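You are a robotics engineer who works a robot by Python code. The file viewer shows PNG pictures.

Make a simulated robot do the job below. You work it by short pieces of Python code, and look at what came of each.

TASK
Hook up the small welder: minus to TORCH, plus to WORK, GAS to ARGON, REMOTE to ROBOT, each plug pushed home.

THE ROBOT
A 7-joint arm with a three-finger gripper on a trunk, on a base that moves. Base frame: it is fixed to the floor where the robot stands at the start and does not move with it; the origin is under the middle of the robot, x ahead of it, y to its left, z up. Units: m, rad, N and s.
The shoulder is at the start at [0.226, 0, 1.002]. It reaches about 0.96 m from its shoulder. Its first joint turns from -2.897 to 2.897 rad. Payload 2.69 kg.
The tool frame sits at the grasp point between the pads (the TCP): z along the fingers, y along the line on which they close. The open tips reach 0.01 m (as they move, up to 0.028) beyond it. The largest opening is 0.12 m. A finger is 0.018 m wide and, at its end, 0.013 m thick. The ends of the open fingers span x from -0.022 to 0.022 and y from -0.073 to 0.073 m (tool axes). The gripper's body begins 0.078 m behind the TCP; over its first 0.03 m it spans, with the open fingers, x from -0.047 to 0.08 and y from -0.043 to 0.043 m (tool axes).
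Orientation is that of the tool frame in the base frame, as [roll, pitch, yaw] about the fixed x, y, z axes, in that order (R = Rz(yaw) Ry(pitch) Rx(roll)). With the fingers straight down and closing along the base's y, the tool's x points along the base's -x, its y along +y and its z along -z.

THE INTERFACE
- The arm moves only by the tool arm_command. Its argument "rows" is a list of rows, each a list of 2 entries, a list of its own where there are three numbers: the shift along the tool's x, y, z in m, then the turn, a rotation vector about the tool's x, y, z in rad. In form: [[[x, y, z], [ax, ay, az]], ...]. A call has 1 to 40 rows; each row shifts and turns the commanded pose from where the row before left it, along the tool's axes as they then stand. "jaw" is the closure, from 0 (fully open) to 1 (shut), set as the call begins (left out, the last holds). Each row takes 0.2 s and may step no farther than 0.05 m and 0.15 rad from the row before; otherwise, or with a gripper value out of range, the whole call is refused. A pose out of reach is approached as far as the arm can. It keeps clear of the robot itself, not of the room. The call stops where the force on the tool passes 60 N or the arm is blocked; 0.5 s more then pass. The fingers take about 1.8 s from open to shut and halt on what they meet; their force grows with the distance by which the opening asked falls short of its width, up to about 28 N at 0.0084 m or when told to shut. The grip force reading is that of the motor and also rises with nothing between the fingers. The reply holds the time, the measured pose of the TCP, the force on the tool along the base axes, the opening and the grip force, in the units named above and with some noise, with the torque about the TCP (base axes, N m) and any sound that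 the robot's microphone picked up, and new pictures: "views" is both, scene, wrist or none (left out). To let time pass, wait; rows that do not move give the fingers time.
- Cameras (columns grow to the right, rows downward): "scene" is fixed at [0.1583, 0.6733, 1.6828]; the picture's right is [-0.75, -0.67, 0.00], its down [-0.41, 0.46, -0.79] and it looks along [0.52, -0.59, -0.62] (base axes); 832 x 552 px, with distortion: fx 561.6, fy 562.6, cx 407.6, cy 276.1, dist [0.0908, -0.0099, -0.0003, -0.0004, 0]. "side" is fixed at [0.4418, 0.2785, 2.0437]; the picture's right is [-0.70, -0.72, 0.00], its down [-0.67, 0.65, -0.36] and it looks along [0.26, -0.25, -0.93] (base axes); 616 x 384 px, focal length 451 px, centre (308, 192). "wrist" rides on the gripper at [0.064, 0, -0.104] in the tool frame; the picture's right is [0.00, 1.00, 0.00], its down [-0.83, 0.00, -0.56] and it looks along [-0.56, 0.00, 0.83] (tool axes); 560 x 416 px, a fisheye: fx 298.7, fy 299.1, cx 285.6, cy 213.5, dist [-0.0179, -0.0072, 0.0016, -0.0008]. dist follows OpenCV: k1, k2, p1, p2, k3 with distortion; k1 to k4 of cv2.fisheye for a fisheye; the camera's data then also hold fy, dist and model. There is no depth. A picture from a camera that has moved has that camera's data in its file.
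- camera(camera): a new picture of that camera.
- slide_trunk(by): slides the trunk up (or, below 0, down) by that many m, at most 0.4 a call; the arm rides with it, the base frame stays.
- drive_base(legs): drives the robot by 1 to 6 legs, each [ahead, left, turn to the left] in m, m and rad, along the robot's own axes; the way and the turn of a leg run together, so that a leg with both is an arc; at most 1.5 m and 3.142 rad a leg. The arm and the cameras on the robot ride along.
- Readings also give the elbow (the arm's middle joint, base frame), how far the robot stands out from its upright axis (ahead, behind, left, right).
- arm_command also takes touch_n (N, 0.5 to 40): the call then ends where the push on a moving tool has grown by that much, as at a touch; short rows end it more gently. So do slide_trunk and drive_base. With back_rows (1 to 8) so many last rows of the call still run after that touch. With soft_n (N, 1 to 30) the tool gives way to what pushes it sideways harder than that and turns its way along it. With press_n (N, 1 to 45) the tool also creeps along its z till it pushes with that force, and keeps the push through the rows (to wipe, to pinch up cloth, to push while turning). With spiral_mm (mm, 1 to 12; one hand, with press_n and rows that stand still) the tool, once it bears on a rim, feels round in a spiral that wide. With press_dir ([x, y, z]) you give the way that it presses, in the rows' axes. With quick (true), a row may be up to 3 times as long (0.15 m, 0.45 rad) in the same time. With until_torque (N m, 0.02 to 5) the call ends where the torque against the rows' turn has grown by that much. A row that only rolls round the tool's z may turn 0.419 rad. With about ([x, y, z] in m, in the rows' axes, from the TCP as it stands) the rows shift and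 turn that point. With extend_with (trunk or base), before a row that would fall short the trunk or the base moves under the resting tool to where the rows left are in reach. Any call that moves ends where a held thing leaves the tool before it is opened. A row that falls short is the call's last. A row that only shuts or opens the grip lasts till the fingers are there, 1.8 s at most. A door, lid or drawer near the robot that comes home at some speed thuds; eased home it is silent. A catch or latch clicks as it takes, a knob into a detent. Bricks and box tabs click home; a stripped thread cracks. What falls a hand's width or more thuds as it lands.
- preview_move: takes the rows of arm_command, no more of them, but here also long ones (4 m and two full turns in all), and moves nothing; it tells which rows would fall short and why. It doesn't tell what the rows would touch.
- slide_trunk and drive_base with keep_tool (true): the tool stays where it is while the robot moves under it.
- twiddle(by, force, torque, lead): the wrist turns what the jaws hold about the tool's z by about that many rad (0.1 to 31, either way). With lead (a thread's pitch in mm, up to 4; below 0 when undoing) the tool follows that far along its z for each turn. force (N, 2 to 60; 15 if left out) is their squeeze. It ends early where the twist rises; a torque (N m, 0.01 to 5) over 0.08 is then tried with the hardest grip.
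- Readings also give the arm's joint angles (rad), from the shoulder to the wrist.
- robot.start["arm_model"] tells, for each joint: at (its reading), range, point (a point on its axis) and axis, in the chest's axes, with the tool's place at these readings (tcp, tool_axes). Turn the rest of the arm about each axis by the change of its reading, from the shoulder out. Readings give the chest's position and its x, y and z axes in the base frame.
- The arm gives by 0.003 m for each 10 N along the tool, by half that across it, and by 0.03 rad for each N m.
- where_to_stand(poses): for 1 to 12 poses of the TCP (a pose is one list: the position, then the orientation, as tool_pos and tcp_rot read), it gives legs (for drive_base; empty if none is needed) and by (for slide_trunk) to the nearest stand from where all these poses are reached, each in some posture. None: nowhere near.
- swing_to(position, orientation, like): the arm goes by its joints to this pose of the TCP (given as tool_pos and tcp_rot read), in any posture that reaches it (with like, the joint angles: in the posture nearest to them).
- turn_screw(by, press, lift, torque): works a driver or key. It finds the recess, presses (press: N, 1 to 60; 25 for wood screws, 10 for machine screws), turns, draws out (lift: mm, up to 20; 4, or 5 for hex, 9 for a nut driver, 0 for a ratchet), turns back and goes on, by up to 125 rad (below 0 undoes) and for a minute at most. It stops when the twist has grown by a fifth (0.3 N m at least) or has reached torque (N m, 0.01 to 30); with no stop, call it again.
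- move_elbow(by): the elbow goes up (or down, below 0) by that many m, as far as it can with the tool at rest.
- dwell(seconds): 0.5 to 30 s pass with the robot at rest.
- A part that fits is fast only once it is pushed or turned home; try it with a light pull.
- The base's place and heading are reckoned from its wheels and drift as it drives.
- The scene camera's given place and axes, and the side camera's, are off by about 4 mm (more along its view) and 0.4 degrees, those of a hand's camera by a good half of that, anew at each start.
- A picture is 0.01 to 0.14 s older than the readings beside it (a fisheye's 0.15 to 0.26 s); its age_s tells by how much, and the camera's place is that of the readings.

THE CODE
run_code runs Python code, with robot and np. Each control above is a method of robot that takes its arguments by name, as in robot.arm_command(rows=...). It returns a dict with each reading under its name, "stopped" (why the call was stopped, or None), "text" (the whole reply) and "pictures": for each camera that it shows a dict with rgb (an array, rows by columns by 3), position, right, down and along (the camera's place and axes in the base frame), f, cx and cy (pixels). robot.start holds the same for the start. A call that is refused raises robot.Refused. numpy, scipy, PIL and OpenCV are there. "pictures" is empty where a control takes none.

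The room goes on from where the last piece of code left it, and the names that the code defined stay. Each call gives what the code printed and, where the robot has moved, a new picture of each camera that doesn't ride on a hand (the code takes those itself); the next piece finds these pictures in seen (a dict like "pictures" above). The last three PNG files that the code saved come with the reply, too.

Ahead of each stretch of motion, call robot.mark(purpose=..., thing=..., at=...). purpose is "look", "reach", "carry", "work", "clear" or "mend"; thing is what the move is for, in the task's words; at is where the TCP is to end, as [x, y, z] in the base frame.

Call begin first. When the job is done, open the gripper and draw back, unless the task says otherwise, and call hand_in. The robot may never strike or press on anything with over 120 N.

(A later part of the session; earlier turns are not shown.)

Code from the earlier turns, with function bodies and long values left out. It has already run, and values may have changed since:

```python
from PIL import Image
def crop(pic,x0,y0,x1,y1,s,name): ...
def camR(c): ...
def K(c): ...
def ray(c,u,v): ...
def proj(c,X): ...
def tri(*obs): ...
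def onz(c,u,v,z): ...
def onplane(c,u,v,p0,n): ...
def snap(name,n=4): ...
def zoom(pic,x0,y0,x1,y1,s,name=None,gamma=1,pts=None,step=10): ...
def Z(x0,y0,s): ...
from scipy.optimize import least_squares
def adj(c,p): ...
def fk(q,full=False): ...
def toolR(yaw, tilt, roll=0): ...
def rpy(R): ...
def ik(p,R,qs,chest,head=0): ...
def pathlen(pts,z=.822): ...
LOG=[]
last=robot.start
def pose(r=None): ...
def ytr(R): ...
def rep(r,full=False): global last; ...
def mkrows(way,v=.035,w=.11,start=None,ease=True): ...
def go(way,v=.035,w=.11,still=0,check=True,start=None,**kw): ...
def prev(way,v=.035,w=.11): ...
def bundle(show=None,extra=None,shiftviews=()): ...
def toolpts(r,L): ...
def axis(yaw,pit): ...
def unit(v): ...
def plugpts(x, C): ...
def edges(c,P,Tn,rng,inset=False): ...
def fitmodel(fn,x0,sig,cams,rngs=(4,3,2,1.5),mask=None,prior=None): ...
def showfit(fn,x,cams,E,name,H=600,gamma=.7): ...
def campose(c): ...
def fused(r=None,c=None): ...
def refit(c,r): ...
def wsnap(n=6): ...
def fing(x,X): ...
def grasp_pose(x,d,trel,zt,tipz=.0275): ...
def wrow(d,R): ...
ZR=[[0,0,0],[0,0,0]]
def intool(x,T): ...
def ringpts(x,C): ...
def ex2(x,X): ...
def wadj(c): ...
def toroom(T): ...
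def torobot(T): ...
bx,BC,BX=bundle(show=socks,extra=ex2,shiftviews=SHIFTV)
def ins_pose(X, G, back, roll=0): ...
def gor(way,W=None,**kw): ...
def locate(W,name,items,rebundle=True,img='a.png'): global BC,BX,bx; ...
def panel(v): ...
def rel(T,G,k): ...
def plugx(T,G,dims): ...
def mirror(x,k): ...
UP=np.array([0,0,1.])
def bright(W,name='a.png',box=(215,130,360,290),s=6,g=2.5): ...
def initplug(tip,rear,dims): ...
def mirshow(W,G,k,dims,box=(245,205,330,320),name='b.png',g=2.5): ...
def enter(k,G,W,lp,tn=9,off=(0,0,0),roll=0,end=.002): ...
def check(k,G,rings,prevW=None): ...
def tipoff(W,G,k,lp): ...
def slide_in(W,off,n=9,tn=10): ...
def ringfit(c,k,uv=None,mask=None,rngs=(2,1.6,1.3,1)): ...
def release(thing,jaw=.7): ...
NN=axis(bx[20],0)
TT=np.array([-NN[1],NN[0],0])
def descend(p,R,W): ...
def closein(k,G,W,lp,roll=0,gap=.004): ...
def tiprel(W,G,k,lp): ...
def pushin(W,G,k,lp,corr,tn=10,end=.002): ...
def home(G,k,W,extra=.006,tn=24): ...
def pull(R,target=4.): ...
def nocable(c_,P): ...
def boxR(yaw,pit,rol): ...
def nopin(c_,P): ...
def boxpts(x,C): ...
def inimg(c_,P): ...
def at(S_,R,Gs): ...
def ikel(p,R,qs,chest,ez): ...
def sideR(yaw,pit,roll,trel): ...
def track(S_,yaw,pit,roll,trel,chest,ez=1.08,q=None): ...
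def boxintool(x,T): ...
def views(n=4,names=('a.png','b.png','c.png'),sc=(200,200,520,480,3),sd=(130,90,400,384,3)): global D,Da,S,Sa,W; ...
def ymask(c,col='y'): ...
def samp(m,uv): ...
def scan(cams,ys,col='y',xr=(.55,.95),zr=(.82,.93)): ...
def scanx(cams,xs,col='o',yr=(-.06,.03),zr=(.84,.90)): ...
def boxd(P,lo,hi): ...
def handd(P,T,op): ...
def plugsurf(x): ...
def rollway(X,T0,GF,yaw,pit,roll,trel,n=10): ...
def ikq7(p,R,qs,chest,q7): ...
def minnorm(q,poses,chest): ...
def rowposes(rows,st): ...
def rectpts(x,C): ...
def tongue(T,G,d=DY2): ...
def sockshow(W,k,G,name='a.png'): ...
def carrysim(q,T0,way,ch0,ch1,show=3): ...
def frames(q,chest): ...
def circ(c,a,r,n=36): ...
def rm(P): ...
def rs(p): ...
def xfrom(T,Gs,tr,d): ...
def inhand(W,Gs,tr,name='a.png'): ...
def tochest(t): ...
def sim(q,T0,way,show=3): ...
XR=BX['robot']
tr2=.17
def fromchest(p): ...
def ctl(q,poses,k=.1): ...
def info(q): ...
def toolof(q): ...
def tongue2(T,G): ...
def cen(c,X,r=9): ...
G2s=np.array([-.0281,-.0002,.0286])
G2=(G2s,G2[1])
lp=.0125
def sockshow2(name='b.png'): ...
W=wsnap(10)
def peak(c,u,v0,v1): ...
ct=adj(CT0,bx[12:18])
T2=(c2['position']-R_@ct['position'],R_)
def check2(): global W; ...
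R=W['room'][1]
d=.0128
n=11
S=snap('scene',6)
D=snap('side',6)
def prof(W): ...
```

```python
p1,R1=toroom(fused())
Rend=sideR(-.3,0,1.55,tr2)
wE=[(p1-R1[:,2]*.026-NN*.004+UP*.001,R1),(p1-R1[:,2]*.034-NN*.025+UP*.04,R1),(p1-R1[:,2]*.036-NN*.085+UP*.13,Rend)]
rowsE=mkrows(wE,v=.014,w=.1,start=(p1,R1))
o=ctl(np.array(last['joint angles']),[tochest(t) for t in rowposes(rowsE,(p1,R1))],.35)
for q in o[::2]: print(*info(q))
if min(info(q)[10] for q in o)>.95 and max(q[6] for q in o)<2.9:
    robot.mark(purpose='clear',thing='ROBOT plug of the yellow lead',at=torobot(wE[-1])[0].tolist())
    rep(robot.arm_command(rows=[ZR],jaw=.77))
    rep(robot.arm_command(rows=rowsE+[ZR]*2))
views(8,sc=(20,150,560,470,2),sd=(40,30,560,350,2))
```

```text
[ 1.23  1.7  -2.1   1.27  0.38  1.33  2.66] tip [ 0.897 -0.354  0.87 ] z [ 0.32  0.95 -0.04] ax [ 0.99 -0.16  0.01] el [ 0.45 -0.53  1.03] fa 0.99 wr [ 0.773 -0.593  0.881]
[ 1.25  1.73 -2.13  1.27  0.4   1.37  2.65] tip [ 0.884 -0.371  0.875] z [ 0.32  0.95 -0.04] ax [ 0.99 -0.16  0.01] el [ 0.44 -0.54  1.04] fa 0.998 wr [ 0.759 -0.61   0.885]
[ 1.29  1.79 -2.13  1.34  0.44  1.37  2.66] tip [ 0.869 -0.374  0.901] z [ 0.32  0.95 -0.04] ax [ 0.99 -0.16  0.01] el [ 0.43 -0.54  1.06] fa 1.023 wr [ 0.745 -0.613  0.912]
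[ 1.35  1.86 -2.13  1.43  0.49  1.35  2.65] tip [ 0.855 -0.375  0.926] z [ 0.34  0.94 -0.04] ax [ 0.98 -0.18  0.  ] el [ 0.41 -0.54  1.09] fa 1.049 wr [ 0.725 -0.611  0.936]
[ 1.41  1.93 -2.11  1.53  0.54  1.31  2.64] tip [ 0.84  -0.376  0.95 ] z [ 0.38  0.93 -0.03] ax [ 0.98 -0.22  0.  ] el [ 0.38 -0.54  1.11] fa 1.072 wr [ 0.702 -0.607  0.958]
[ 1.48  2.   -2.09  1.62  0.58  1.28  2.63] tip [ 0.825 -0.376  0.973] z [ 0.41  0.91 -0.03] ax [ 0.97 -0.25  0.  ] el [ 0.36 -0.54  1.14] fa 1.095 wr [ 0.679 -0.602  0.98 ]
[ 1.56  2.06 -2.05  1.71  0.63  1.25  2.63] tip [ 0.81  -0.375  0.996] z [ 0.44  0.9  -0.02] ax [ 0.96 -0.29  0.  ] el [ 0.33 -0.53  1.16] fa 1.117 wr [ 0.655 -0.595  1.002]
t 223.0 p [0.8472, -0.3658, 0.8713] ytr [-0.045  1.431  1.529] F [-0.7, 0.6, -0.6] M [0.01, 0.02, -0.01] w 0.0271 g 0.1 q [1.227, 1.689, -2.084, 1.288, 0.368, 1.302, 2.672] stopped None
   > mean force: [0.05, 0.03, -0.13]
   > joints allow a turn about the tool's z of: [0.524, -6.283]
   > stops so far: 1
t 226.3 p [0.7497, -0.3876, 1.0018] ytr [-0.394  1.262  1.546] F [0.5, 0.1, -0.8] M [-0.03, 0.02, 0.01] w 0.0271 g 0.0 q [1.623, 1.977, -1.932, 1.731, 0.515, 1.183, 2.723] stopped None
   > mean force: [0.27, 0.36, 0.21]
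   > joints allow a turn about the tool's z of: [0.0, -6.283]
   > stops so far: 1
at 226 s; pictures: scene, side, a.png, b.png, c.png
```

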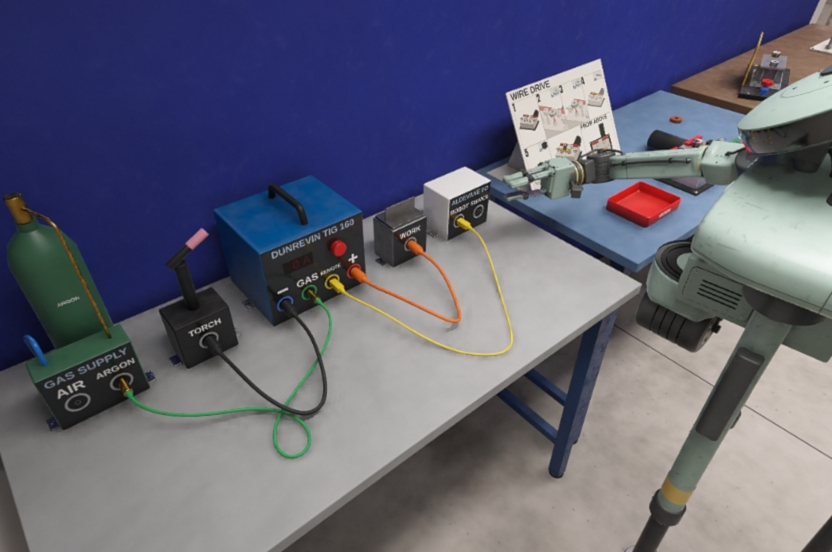

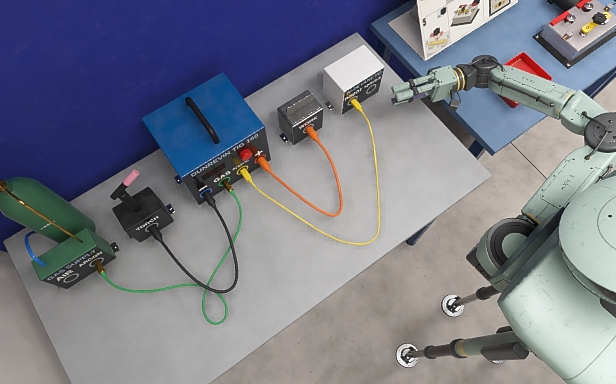

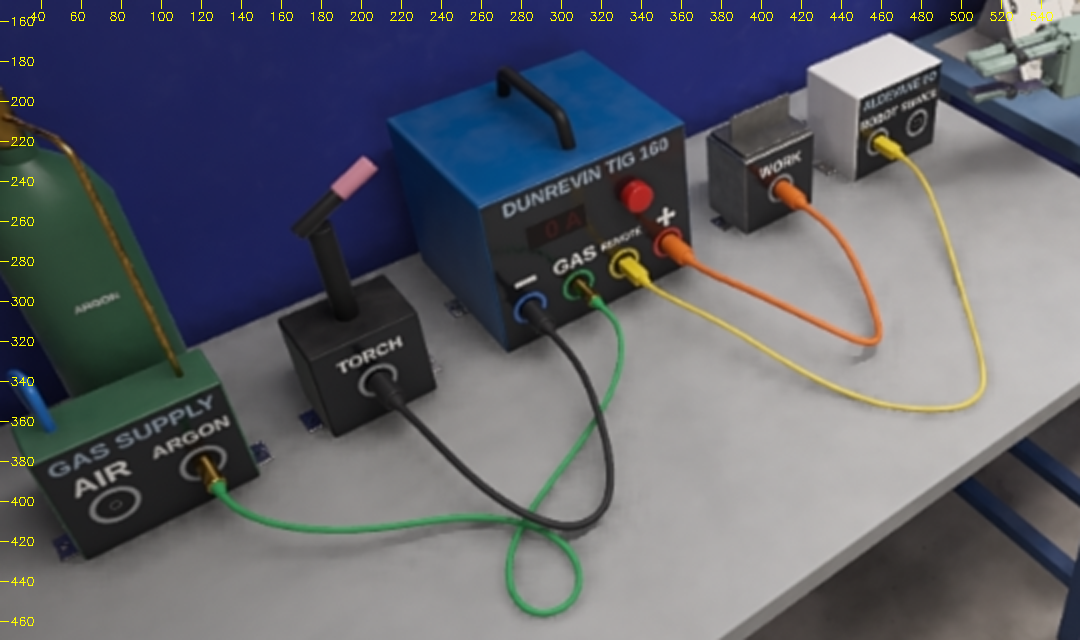

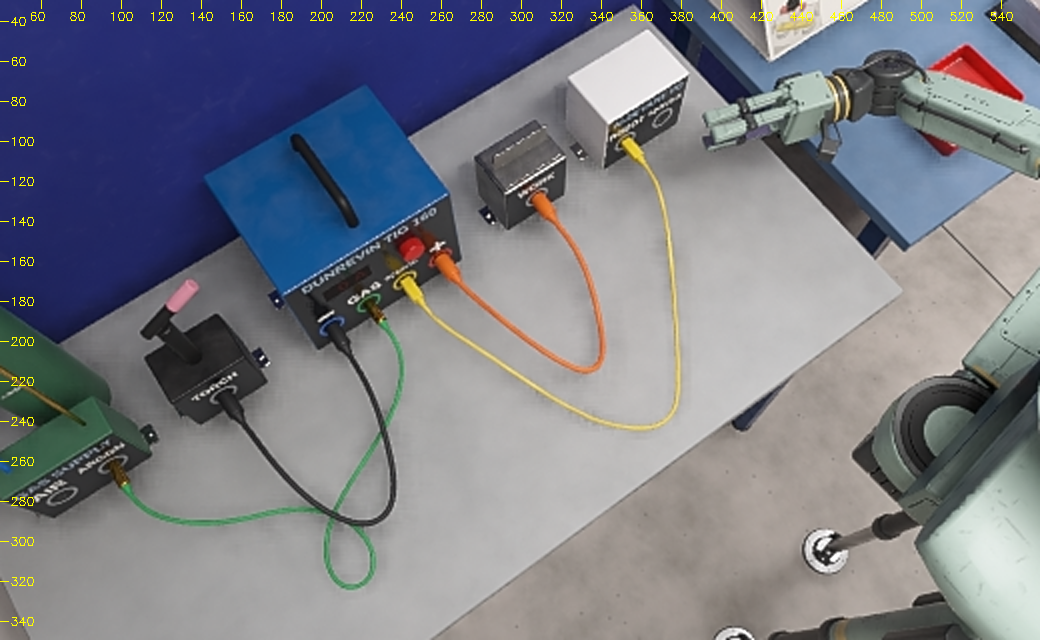

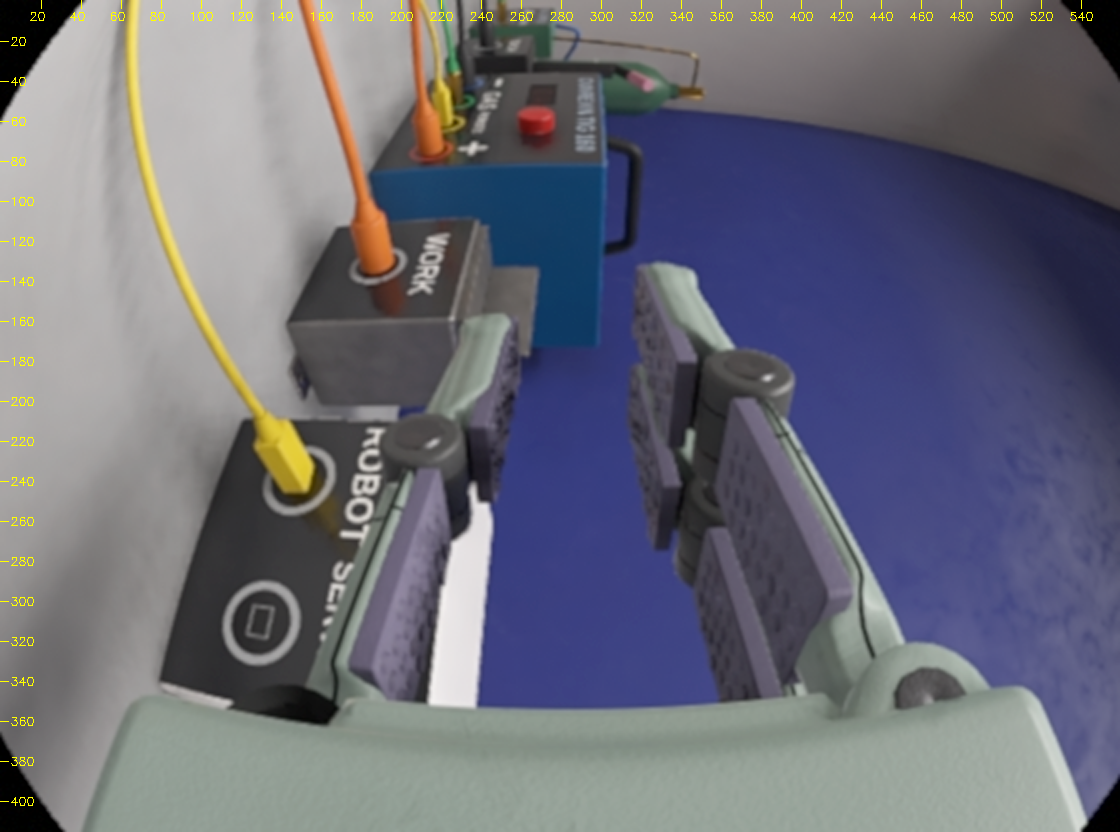

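```python
rep(robot.arm_command(rows=[ZR],jaw=0))
S=snap('scene',10);D=snap('side',10);W=wsnap(8);Sa=adj(S,bx[:6]);Da=adj(D,bx[6:12])
rows_=[]
for ks in(('argon','torch','minus','gas'),('remote','plus','work','robot')):
    for c in(Sa,Da):
        r=[]
        for k in ks:
            u,v=proj(c,BX[k]).astype(int);r.append(zoom(c,u-17,v-14,u+23,v+18,7,None,gamma=.55,step=1000))
        rows_.append(np.hstack(r))
Image.fromarray(np.vstack(rows_)).save('a.png')
zoom(W,100,0,300,280,3,'b.png',gamma=.65,step=1000)
a=robot.start['pictures']['scene']['rgb'].astype(float);b=S['rgb'].astype(float);b*=np.median(a.reshape(-1,3)/(b.reshape(-1,3)+1e-3),0)
Image.fromarray(np.clip(np.abs(a-b)*3+b*.15,0,255).astype(np.uint8)).resize((1248,828)).save('c.png')
print([(l['time_s'],[t for t in l['text'].split('\n') if t.startswith('heard') or 'leant' in t]) for l in LOG if 'heard' in l['text'] or 'leant' in l['text']])
```

```text
t 227.9 p [0.7496, -0.3875, 1.0018] ytr [-0.391  1.285  1.547] F [1.0, 0.1, -0.6] M [0.04, -0.01, 0.02] w 0.1197 g 0.0 q [1.623, 1.976, -1.932, 1.731, 0.515, 1.183, 2.723] stopped None
   > mean force: [0.17, -0.13, 0.16]
   > joints allow a turn about the tool's z of: [0.0, -6.283]
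   > stops so far: 1
[(29.2, ['heard: snap']), (56.6, ['heard: snap']), (79.1, ['heard: snap']), (100.2, ['heard: snap']), (124.4, ['heard: snap']), (147.6, ['heard: snap']), (181.4, ['heard: snap']), (203.9, ['the forearm leant on something, up to 26 N']), (204.8, ['the forearm leant on something, up to 14 N']), (219.7, ['heard: snap'])]
at 228 s; pictures: scene, side, a.png, b.png, c.png
```

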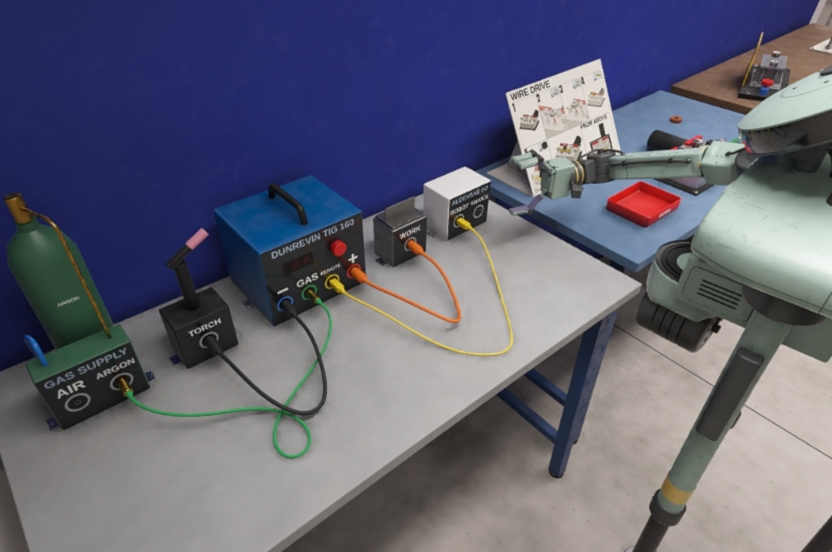

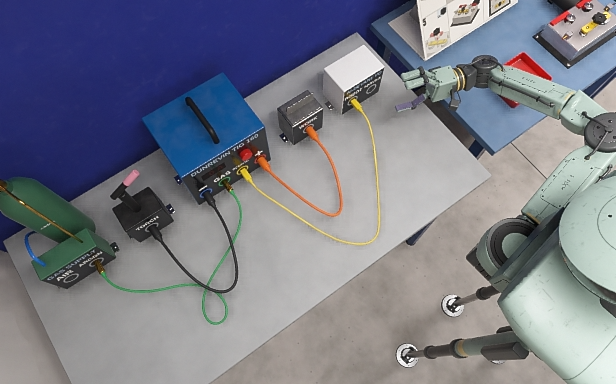

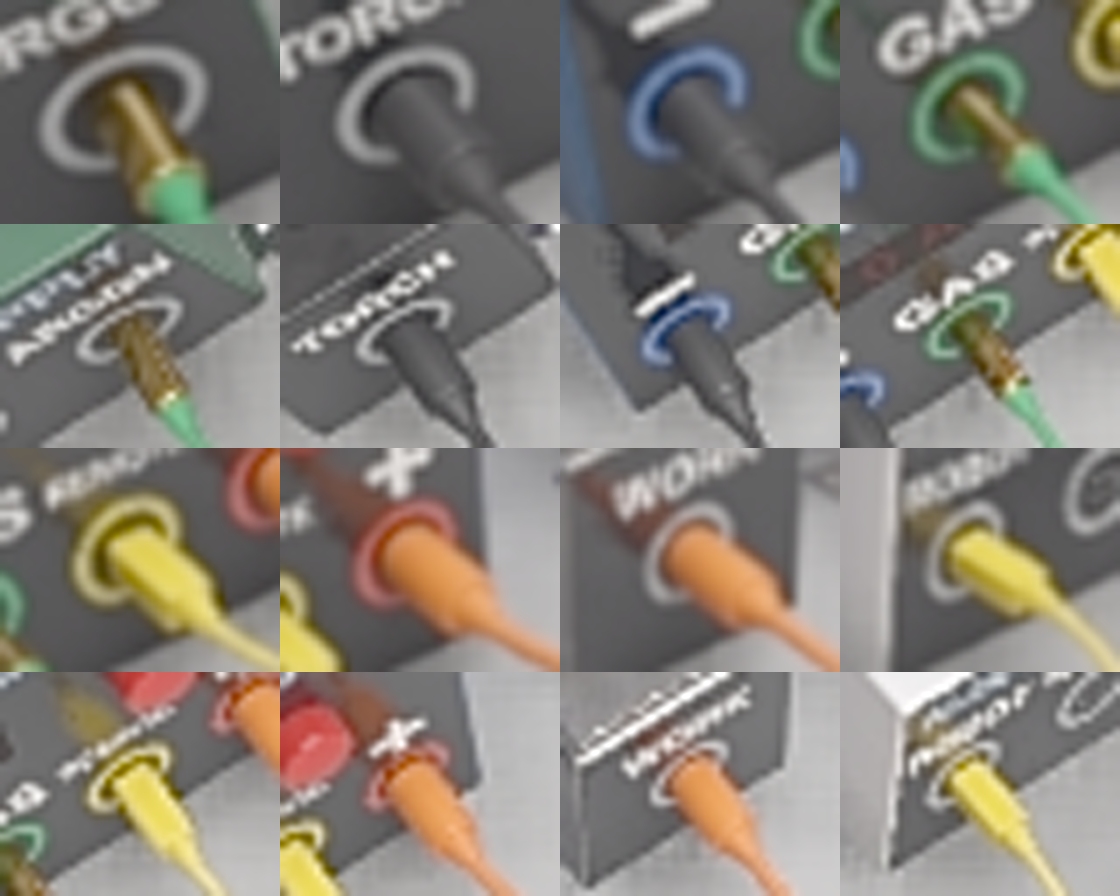

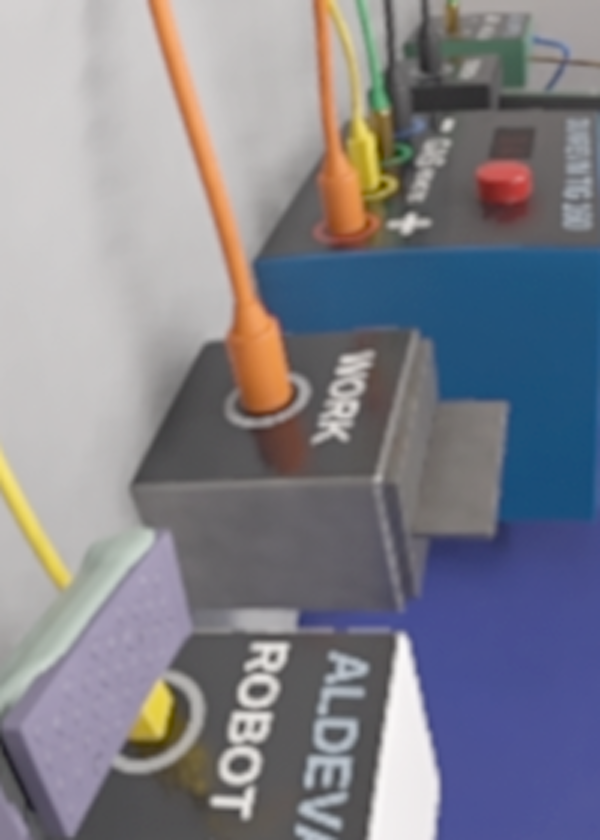

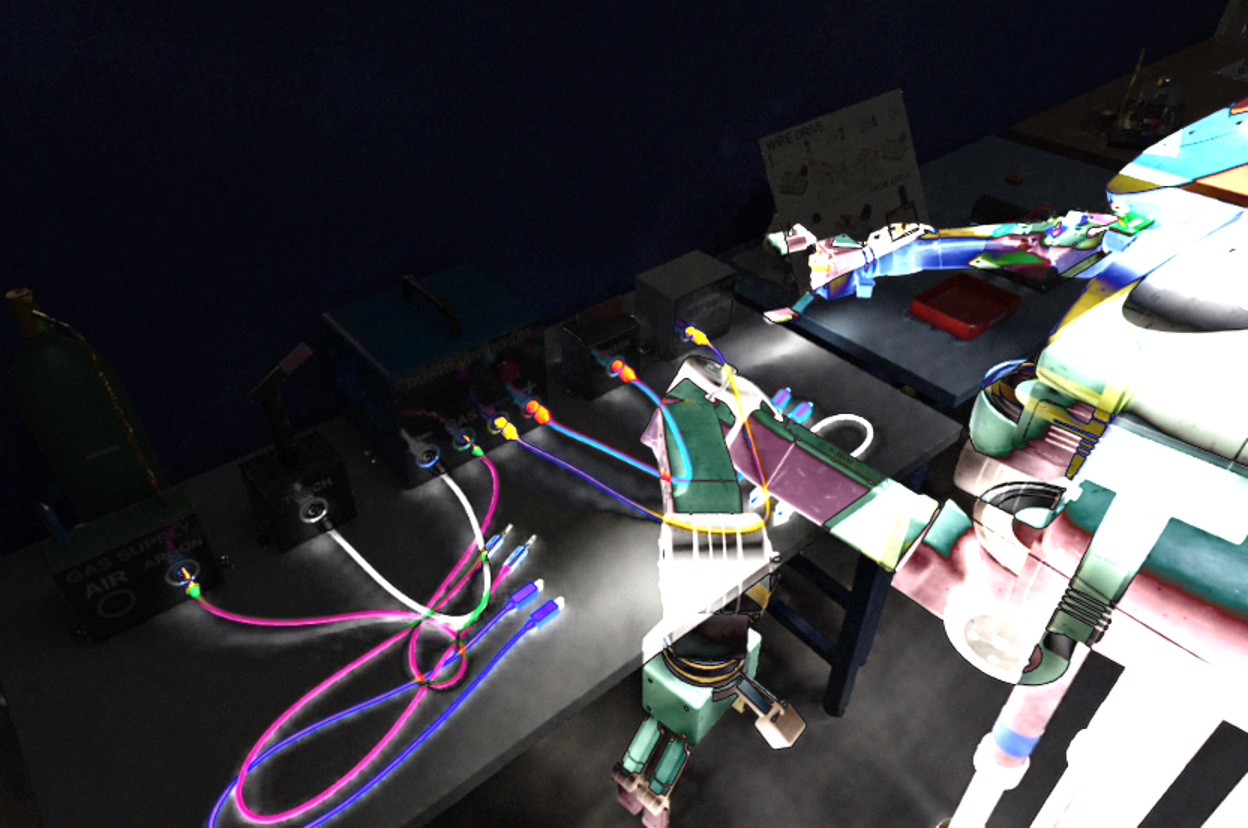

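Request:
hand_in()

```text
Handed in.
```

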